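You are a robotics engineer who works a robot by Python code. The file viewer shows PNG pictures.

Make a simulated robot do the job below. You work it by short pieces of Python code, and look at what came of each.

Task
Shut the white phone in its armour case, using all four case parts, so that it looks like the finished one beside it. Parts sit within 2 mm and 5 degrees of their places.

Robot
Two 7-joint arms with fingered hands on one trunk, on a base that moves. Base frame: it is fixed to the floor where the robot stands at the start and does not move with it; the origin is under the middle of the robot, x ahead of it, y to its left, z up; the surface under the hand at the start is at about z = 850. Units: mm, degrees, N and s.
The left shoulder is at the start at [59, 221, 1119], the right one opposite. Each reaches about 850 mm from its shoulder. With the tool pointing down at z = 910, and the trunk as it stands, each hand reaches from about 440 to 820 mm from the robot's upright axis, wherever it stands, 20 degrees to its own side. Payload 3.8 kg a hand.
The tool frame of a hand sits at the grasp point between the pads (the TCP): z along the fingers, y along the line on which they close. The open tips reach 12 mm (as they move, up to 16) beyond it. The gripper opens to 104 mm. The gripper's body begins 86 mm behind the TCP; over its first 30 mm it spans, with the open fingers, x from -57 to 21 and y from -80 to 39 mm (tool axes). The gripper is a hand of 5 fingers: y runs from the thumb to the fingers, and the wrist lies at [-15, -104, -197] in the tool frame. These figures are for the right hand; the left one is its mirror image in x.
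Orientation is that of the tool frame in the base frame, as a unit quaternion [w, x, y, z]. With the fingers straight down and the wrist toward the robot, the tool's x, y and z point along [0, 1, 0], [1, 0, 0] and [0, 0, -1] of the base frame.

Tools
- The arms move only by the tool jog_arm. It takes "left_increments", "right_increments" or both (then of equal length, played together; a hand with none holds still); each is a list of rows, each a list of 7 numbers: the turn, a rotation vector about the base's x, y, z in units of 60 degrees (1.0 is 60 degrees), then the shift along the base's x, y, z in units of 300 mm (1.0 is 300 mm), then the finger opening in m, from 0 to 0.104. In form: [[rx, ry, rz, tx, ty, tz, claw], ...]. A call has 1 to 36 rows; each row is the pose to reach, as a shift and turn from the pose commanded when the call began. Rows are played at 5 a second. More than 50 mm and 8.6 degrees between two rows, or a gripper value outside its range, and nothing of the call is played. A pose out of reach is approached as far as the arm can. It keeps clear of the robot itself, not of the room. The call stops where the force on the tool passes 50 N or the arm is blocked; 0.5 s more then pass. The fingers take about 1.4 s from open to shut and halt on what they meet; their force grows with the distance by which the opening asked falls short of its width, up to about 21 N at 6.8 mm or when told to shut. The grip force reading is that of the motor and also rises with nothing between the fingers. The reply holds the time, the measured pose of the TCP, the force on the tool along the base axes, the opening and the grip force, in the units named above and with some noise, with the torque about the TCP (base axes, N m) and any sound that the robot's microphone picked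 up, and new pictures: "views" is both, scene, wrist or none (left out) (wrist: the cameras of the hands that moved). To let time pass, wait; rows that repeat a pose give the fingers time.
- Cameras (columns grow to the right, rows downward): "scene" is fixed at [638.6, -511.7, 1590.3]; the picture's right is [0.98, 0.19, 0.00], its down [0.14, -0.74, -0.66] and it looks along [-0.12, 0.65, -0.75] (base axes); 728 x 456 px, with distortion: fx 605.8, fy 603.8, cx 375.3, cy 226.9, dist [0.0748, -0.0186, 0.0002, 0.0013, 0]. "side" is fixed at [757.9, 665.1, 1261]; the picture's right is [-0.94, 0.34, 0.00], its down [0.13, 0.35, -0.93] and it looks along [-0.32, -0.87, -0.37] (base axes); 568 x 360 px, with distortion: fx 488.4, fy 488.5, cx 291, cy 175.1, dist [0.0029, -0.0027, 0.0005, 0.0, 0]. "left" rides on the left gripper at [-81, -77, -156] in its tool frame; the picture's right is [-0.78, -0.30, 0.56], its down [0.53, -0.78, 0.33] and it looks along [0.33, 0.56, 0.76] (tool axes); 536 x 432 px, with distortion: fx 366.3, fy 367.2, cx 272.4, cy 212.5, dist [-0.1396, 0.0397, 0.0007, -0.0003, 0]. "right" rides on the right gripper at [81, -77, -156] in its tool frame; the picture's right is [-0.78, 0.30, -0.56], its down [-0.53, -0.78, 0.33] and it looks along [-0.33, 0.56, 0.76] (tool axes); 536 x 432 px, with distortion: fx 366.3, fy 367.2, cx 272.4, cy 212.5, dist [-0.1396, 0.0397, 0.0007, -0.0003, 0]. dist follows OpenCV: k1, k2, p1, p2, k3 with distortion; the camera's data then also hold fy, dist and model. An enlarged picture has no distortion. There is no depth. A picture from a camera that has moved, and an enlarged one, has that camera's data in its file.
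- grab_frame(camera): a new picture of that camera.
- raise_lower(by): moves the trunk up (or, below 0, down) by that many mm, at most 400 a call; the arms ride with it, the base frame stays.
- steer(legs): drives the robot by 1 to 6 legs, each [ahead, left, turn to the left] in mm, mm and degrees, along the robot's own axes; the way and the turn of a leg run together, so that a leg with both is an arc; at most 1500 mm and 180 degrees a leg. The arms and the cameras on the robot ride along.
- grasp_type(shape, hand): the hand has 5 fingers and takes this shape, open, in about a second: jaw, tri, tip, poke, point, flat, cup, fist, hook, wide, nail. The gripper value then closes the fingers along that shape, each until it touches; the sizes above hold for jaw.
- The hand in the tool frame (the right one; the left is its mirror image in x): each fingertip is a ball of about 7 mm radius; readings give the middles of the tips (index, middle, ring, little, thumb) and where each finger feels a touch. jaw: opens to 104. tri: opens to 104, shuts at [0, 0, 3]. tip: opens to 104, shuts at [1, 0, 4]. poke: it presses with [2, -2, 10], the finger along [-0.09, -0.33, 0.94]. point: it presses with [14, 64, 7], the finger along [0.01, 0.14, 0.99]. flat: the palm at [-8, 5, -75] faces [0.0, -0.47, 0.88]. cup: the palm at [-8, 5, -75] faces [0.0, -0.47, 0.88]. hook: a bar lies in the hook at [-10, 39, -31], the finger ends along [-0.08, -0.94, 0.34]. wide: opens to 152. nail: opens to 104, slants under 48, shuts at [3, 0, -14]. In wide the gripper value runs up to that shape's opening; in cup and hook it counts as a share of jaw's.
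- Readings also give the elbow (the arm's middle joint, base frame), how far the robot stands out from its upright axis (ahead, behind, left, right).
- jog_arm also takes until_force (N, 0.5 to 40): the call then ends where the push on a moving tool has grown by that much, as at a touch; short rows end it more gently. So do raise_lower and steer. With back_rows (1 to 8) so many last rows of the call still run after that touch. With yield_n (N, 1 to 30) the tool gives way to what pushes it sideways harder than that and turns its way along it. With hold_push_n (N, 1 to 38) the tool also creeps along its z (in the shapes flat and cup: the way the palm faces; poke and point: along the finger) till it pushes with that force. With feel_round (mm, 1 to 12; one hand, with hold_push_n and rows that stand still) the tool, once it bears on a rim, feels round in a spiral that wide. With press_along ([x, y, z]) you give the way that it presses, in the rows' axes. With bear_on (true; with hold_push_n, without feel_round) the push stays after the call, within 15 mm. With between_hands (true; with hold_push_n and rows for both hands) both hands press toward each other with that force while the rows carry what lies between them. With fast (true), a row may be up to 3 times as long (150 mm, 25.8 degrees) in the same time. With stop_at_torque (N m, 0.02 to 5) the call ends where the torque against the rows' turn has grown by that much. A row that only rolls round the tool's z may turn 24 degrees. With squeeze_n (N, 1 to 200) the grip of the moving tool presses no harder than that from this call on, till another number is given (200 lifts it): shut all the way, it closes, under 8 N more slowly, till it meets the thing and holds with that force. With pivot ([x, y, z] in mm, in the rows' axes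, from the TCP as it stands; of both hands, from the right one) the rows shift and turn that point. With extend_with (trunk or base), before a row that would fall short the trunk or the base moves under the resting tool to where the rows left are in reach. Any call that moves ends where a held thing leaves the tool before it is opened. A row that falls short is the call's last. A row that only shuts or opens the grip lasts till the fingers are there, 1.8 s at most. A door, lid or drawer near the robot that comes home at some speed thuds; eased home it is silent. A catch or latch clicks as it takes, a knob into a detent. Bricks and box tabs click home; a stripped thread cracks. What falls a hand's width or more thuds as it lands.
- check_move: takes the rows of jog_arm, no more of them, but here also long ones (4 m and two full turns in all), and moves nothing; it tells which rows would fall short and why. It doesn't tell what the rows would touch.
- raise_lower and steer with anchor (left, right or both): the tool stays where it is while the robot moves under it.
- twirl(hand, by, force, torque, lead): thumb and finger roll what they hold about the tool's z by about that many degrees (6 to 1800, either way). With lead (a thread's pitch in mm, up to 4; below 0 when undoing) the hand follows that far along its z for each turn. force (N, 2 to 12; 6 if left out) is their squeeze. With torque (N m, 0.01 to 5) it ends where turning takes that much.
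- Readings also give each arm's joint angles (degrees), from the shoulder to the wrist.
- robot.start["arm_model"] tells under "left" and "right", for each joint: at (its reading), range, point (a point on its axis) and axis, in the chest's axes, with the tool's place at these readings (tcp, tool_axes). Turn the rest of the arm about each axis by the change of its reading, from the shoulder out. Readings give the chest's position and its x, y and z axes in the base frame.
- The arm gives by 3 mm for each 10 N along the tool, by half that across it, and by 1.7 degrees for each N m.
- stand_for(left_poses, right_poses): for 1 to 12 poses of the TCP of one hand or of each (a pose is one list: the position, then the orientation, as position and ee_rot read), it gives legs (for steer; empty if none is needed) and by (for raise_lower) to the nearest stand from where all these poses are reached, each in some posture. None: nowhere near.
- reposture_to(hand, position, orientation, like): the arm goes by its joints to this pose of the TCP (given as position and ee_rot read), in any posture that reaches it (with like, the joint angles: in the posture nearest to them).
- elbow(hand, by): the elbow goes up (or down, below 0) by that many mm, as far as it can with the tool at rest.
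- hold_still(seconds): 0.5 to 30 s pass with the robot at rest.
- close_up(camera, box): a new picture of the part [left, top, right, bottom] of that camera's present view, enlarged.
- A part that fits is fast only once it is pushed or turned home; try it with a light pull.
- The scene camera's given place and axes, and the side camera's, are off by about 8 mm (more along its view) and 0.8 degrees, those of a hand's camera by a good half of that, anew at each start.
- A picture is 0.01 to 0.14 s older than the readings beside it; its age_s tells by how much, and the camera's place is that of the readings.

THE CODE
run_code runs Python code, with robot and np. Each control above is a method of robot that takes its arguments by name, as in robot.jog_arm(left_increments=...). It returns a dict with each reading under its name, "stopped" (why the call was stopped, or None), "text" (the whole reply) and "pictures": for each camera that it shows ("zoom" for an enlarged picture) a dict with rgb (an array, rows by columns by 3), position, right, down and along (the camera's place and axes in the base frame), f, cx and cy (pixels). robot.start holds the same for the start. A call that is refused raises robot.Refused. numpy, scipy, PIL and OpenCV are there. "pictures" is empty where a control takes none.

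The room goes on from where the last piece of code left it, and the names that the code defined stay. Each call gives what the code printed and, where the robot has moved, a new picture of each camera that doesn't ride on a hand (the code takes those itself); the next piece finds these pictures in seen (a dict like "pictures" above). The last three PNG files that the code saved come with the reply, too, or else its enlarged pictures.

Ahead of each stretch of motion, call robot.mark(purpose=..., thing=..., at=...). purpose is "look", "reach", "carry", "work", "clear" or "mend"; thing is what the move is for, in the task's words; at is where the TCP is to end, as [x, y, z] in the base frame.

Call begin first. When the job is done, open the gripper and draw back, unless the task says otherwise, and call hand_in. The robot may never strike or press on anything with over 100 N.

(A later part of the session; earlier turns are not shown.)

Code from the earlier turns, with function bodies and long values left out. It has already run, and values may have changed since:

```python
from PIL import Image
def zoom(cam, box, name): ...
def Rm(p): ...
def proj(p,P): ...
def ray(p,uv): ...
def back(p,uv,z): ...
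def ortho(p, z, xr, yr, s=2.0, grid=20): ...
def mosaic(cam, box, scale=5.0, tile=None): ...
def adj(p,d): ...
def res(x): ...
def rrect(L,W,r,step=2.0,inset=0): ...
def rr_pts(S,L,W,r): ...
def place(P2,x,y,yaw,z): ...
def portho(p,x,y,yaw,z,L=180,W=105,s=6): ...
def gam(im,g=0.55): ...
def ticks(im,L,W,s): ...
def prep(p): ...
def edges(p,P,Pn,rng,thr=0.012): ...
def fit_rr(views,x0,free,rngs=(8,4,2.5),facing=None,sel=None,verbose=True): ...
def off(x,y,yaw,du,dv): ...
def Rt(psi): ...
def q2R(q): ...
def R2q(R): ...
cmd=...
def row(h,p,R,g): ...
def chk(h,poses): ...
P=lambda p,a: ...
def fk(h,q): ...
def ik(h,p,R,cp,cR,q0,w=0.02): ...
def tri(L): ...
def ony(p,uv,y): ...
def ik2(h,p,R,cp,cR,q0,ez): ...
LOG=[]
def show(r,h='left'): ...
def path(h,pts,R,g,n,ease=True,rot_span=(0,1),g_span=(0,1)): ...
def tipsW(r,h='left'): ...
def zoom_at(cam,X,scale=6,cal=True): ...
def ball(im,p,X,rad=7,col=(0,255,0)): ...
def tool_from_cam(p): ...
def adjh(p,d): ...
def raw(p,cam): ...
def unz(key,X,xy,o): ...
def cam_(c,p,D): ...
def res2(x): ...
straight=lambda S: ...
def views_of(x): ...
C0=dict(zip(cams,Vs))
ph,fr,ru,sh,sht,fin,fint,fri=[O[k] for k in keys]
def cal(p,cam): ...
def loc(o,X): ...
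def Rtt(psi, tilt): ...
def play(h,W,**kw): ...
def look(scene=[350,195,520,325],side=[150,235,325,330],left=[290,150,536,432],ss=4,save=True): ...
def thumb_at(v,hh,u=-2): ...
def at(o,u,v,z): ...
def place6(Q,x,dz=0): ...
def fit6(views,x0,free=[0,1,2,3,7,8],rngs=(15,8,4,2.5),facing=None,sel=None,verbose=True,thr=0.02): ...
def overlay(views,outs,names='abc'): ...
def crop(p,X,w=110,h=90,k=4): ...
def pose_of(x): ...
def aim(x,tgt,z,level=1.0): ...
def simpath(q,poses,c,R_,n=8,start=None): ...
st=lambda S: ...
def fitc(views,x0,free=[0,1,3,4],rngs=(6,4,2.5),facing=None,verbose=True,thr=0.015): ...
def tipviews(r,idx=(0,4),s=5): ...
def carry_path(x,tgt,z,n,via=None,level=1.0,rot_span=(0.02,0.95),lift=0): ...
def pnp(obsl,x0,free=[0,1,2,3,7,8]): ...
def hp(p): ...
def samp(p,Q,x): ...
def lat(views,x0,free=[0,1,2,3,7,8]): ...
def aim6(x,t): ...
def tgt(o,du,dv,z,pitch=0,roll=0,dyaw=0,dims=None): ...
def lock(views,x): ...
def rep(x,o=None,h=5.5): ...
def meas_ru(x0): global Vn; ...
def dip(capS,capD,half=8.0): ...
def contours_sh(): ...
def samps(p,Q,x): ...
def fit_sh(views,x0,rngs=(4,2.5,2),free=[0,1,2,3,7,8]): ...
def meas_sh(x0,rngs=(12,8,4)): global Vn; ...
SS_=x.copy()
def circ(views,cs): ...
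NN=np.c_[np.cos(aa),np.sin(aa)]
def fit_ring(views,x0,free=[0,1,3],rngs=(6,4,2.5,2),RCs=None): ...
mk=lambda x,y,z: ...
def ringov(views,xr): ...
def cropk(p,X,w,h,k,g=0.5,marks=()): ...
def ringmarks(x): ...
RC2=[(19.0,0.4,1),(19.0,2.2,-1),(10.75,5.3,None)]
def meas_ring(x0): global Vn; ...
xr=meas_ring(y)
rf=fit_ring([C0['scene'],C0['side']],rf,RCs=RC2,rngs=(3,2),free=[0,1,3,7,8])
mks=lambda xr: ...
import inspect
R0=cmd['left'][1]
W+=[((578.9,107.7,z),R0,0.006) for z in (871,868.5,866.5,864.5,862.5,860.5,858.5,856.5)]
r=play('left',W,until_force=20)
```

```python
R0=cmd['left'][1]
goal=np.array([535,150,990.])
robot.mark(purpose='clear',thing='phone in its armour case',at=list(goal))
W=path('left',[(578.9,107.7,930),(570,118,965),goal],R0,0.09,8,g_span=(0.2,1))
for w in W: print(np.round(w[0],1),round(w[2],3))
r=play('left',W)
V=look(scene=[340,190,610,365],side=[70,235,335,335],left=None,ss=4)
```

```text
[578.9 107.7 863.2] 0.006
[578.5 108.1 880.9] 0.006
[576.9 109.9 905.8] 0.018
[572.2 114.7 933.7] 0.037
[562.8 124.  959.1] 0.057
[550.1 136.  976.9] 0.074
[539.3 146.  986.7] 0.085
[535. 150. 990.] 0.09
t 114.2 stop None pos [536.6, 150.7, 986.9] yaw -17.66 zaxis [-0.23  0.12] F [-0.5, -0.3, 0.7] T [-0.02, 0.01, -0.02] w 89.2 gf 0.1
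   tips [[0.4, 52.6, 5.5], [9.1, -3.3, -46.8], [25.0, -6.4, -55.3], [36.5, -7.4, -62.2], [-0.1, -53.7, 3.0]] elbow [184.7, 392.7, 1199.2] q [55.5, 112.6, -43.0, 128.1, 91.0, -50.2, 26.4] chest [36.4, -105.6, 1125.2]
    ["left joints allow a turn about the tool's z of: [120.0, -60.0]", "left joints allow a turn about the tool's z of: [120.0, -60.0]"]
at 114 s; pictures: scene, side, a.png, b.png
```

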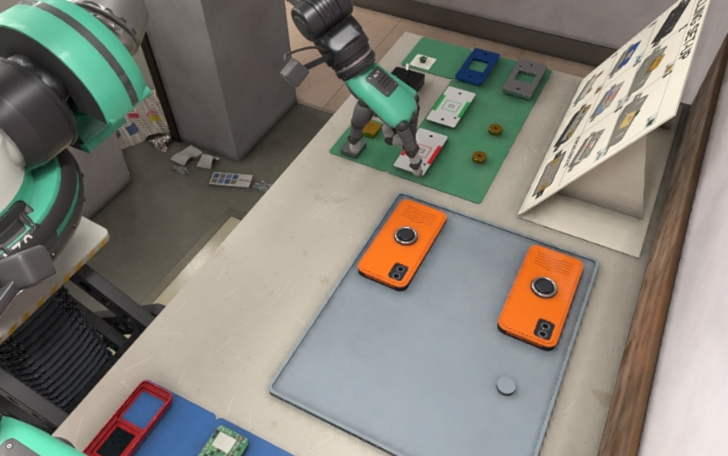

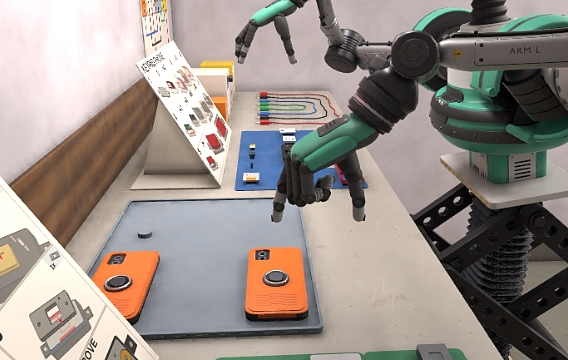

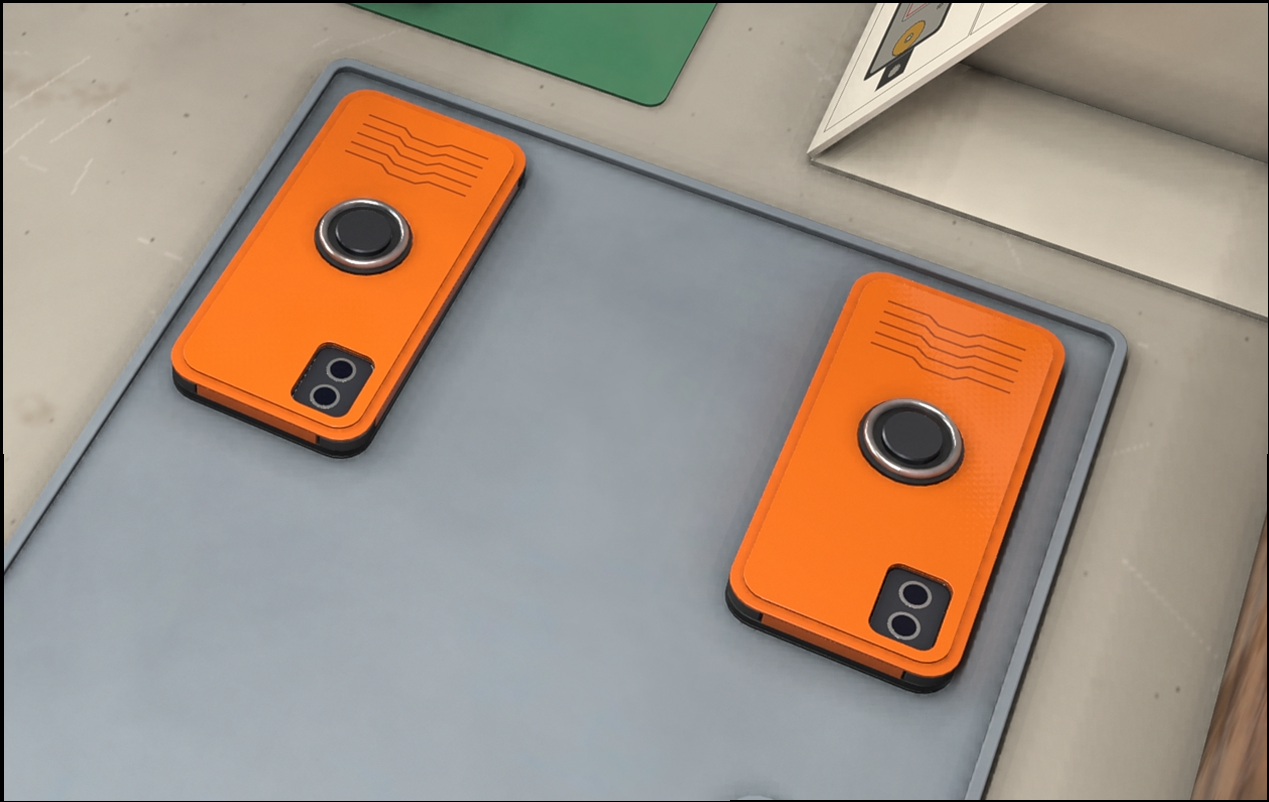

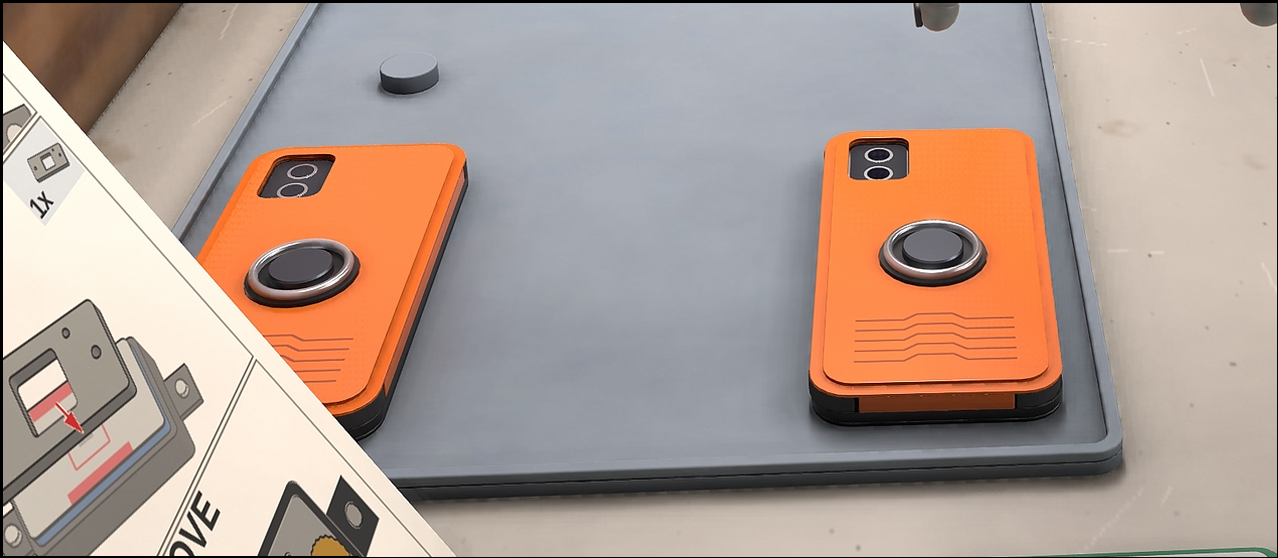

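```python
xr2=meas_ring(xr); print(np.round(xr2,2))
Image.open('a.png').save('ring.png')
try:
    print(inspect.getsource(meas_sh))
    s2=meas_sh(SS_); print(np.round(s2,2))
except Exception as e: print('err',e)
p0=robot.start['pictures']
now={c:robot.grab_frame(camera=c)['pictures'][c]['rgb'] for c in ('scene','side')}
A=np.hstack([p0['scene']['rgb'],now['scene']]); B=np.hstack([p0['side']['rgb'],now['side']])
B=np.pad(B,((0,0),(0,A.shape[1]-B.shape[1]),(0,0)))
Image.fromarray(np.vstack([A,B])).save('cmp.png')
```

```text
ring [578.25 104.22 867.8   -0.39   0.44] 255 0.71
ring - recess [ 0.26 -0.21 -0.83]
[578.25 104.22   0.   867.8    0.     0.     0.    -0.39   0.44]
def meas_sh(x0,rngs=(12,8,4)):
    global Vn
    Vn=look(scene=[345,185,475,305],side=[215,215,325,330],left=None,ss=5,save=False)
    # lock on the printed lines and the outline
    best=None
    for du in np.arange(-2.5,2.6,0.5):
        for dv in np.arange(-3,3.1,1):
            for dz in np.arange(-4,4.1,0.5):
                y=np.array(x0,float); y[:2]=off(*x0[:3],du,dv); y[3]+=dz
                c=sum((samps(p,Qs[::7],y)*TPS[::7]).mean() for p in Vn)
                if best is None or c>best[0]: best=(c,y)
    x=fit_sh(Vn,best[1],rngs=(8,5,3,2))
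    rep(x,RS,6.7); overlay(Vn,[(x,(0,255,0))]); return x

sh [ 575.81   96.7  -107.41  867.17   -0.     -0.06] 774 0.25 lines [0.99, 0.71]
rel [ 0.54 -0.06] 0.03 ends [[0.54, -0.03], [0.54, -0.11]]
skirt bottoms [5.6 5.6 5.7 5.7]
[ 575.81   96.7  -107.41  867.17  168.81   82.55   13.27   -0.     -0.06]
at 114 s; pictures: a.png, b.png, cmp.png
```

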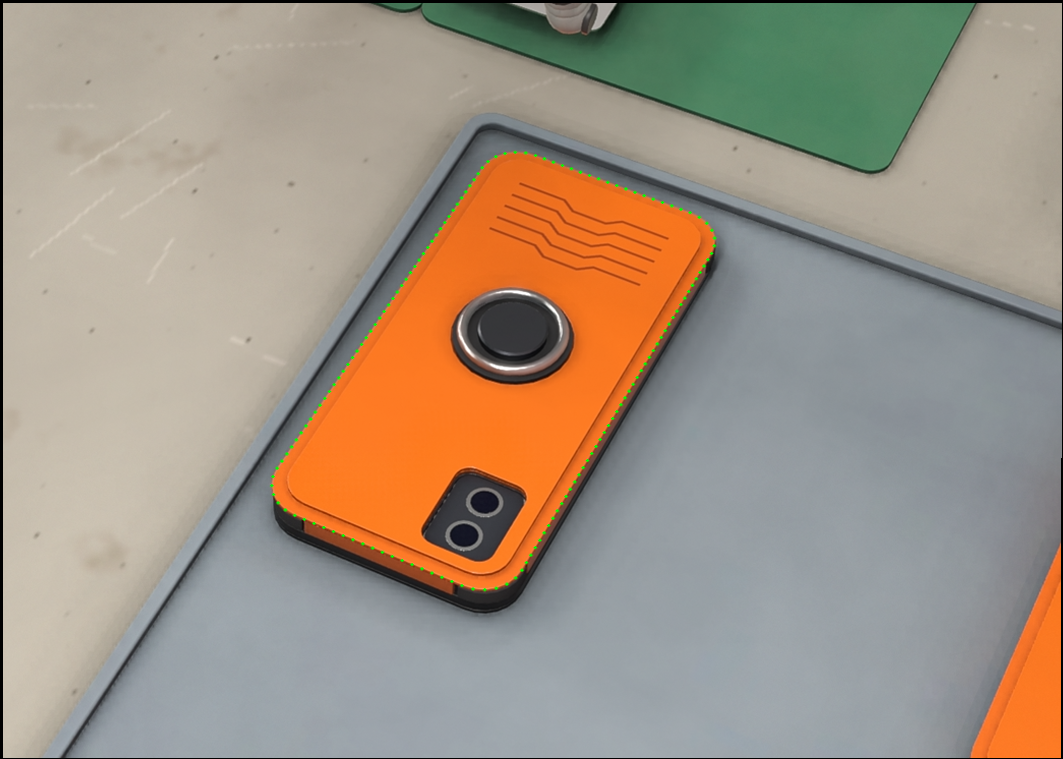

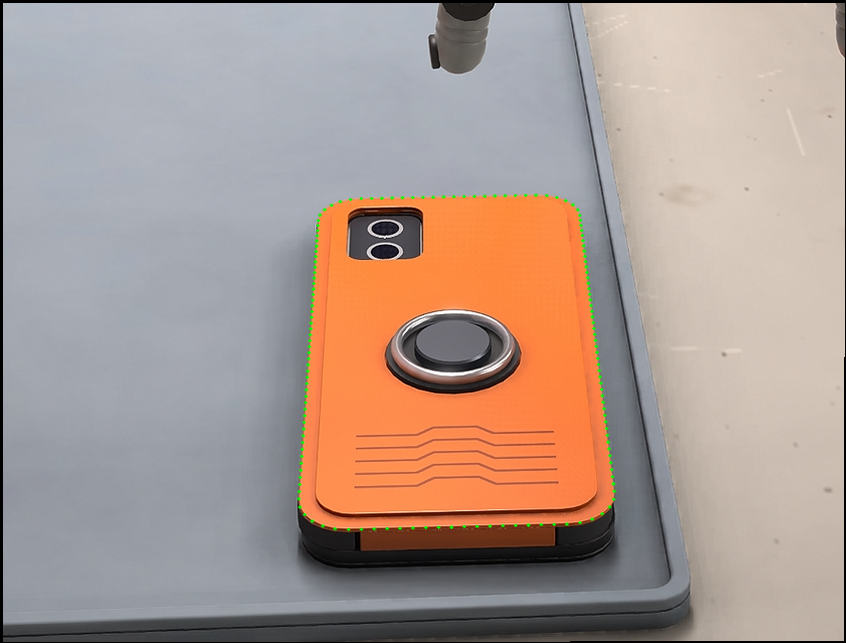

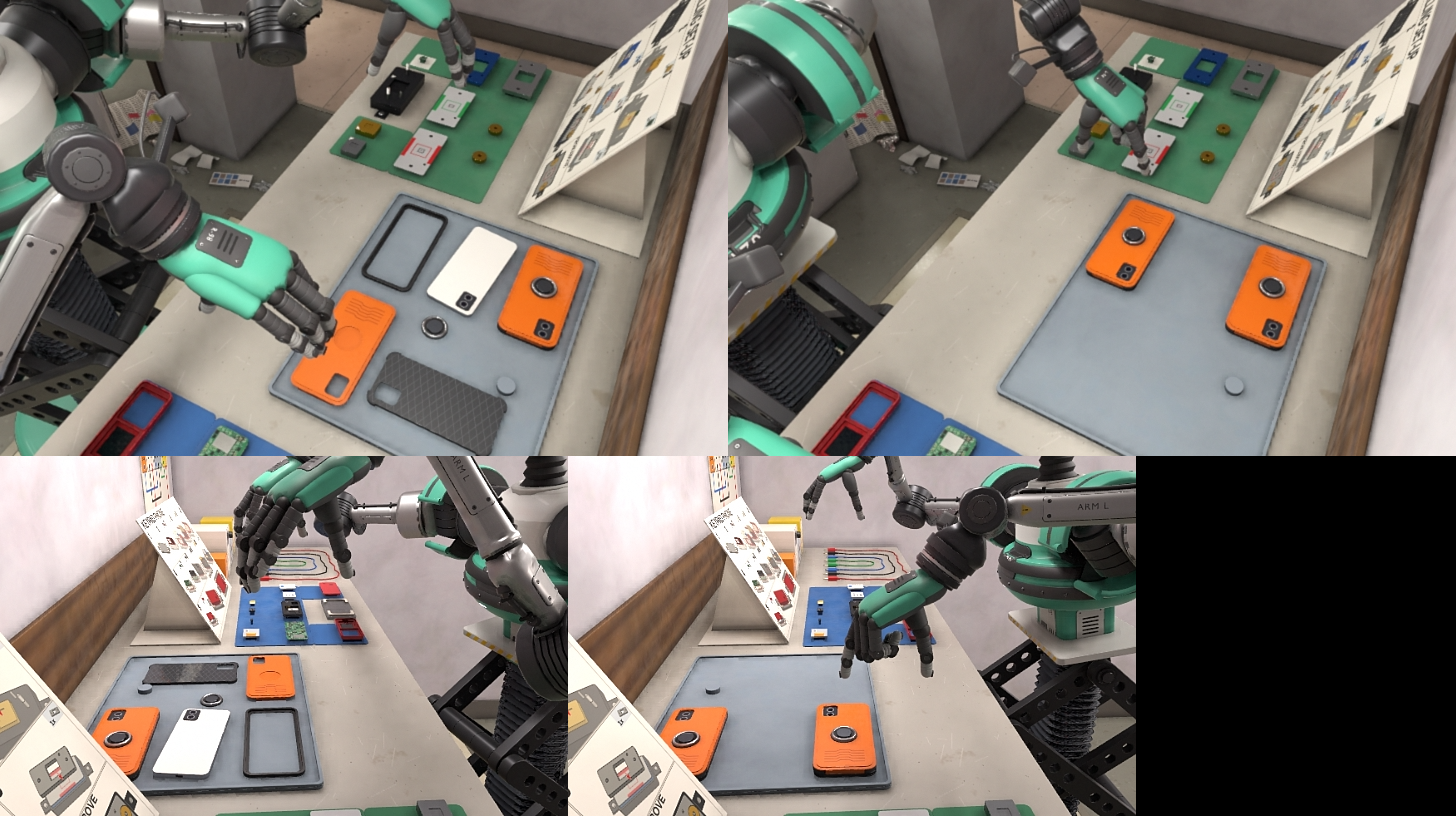

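Request:
hand_in()

```text
Handed in.
```

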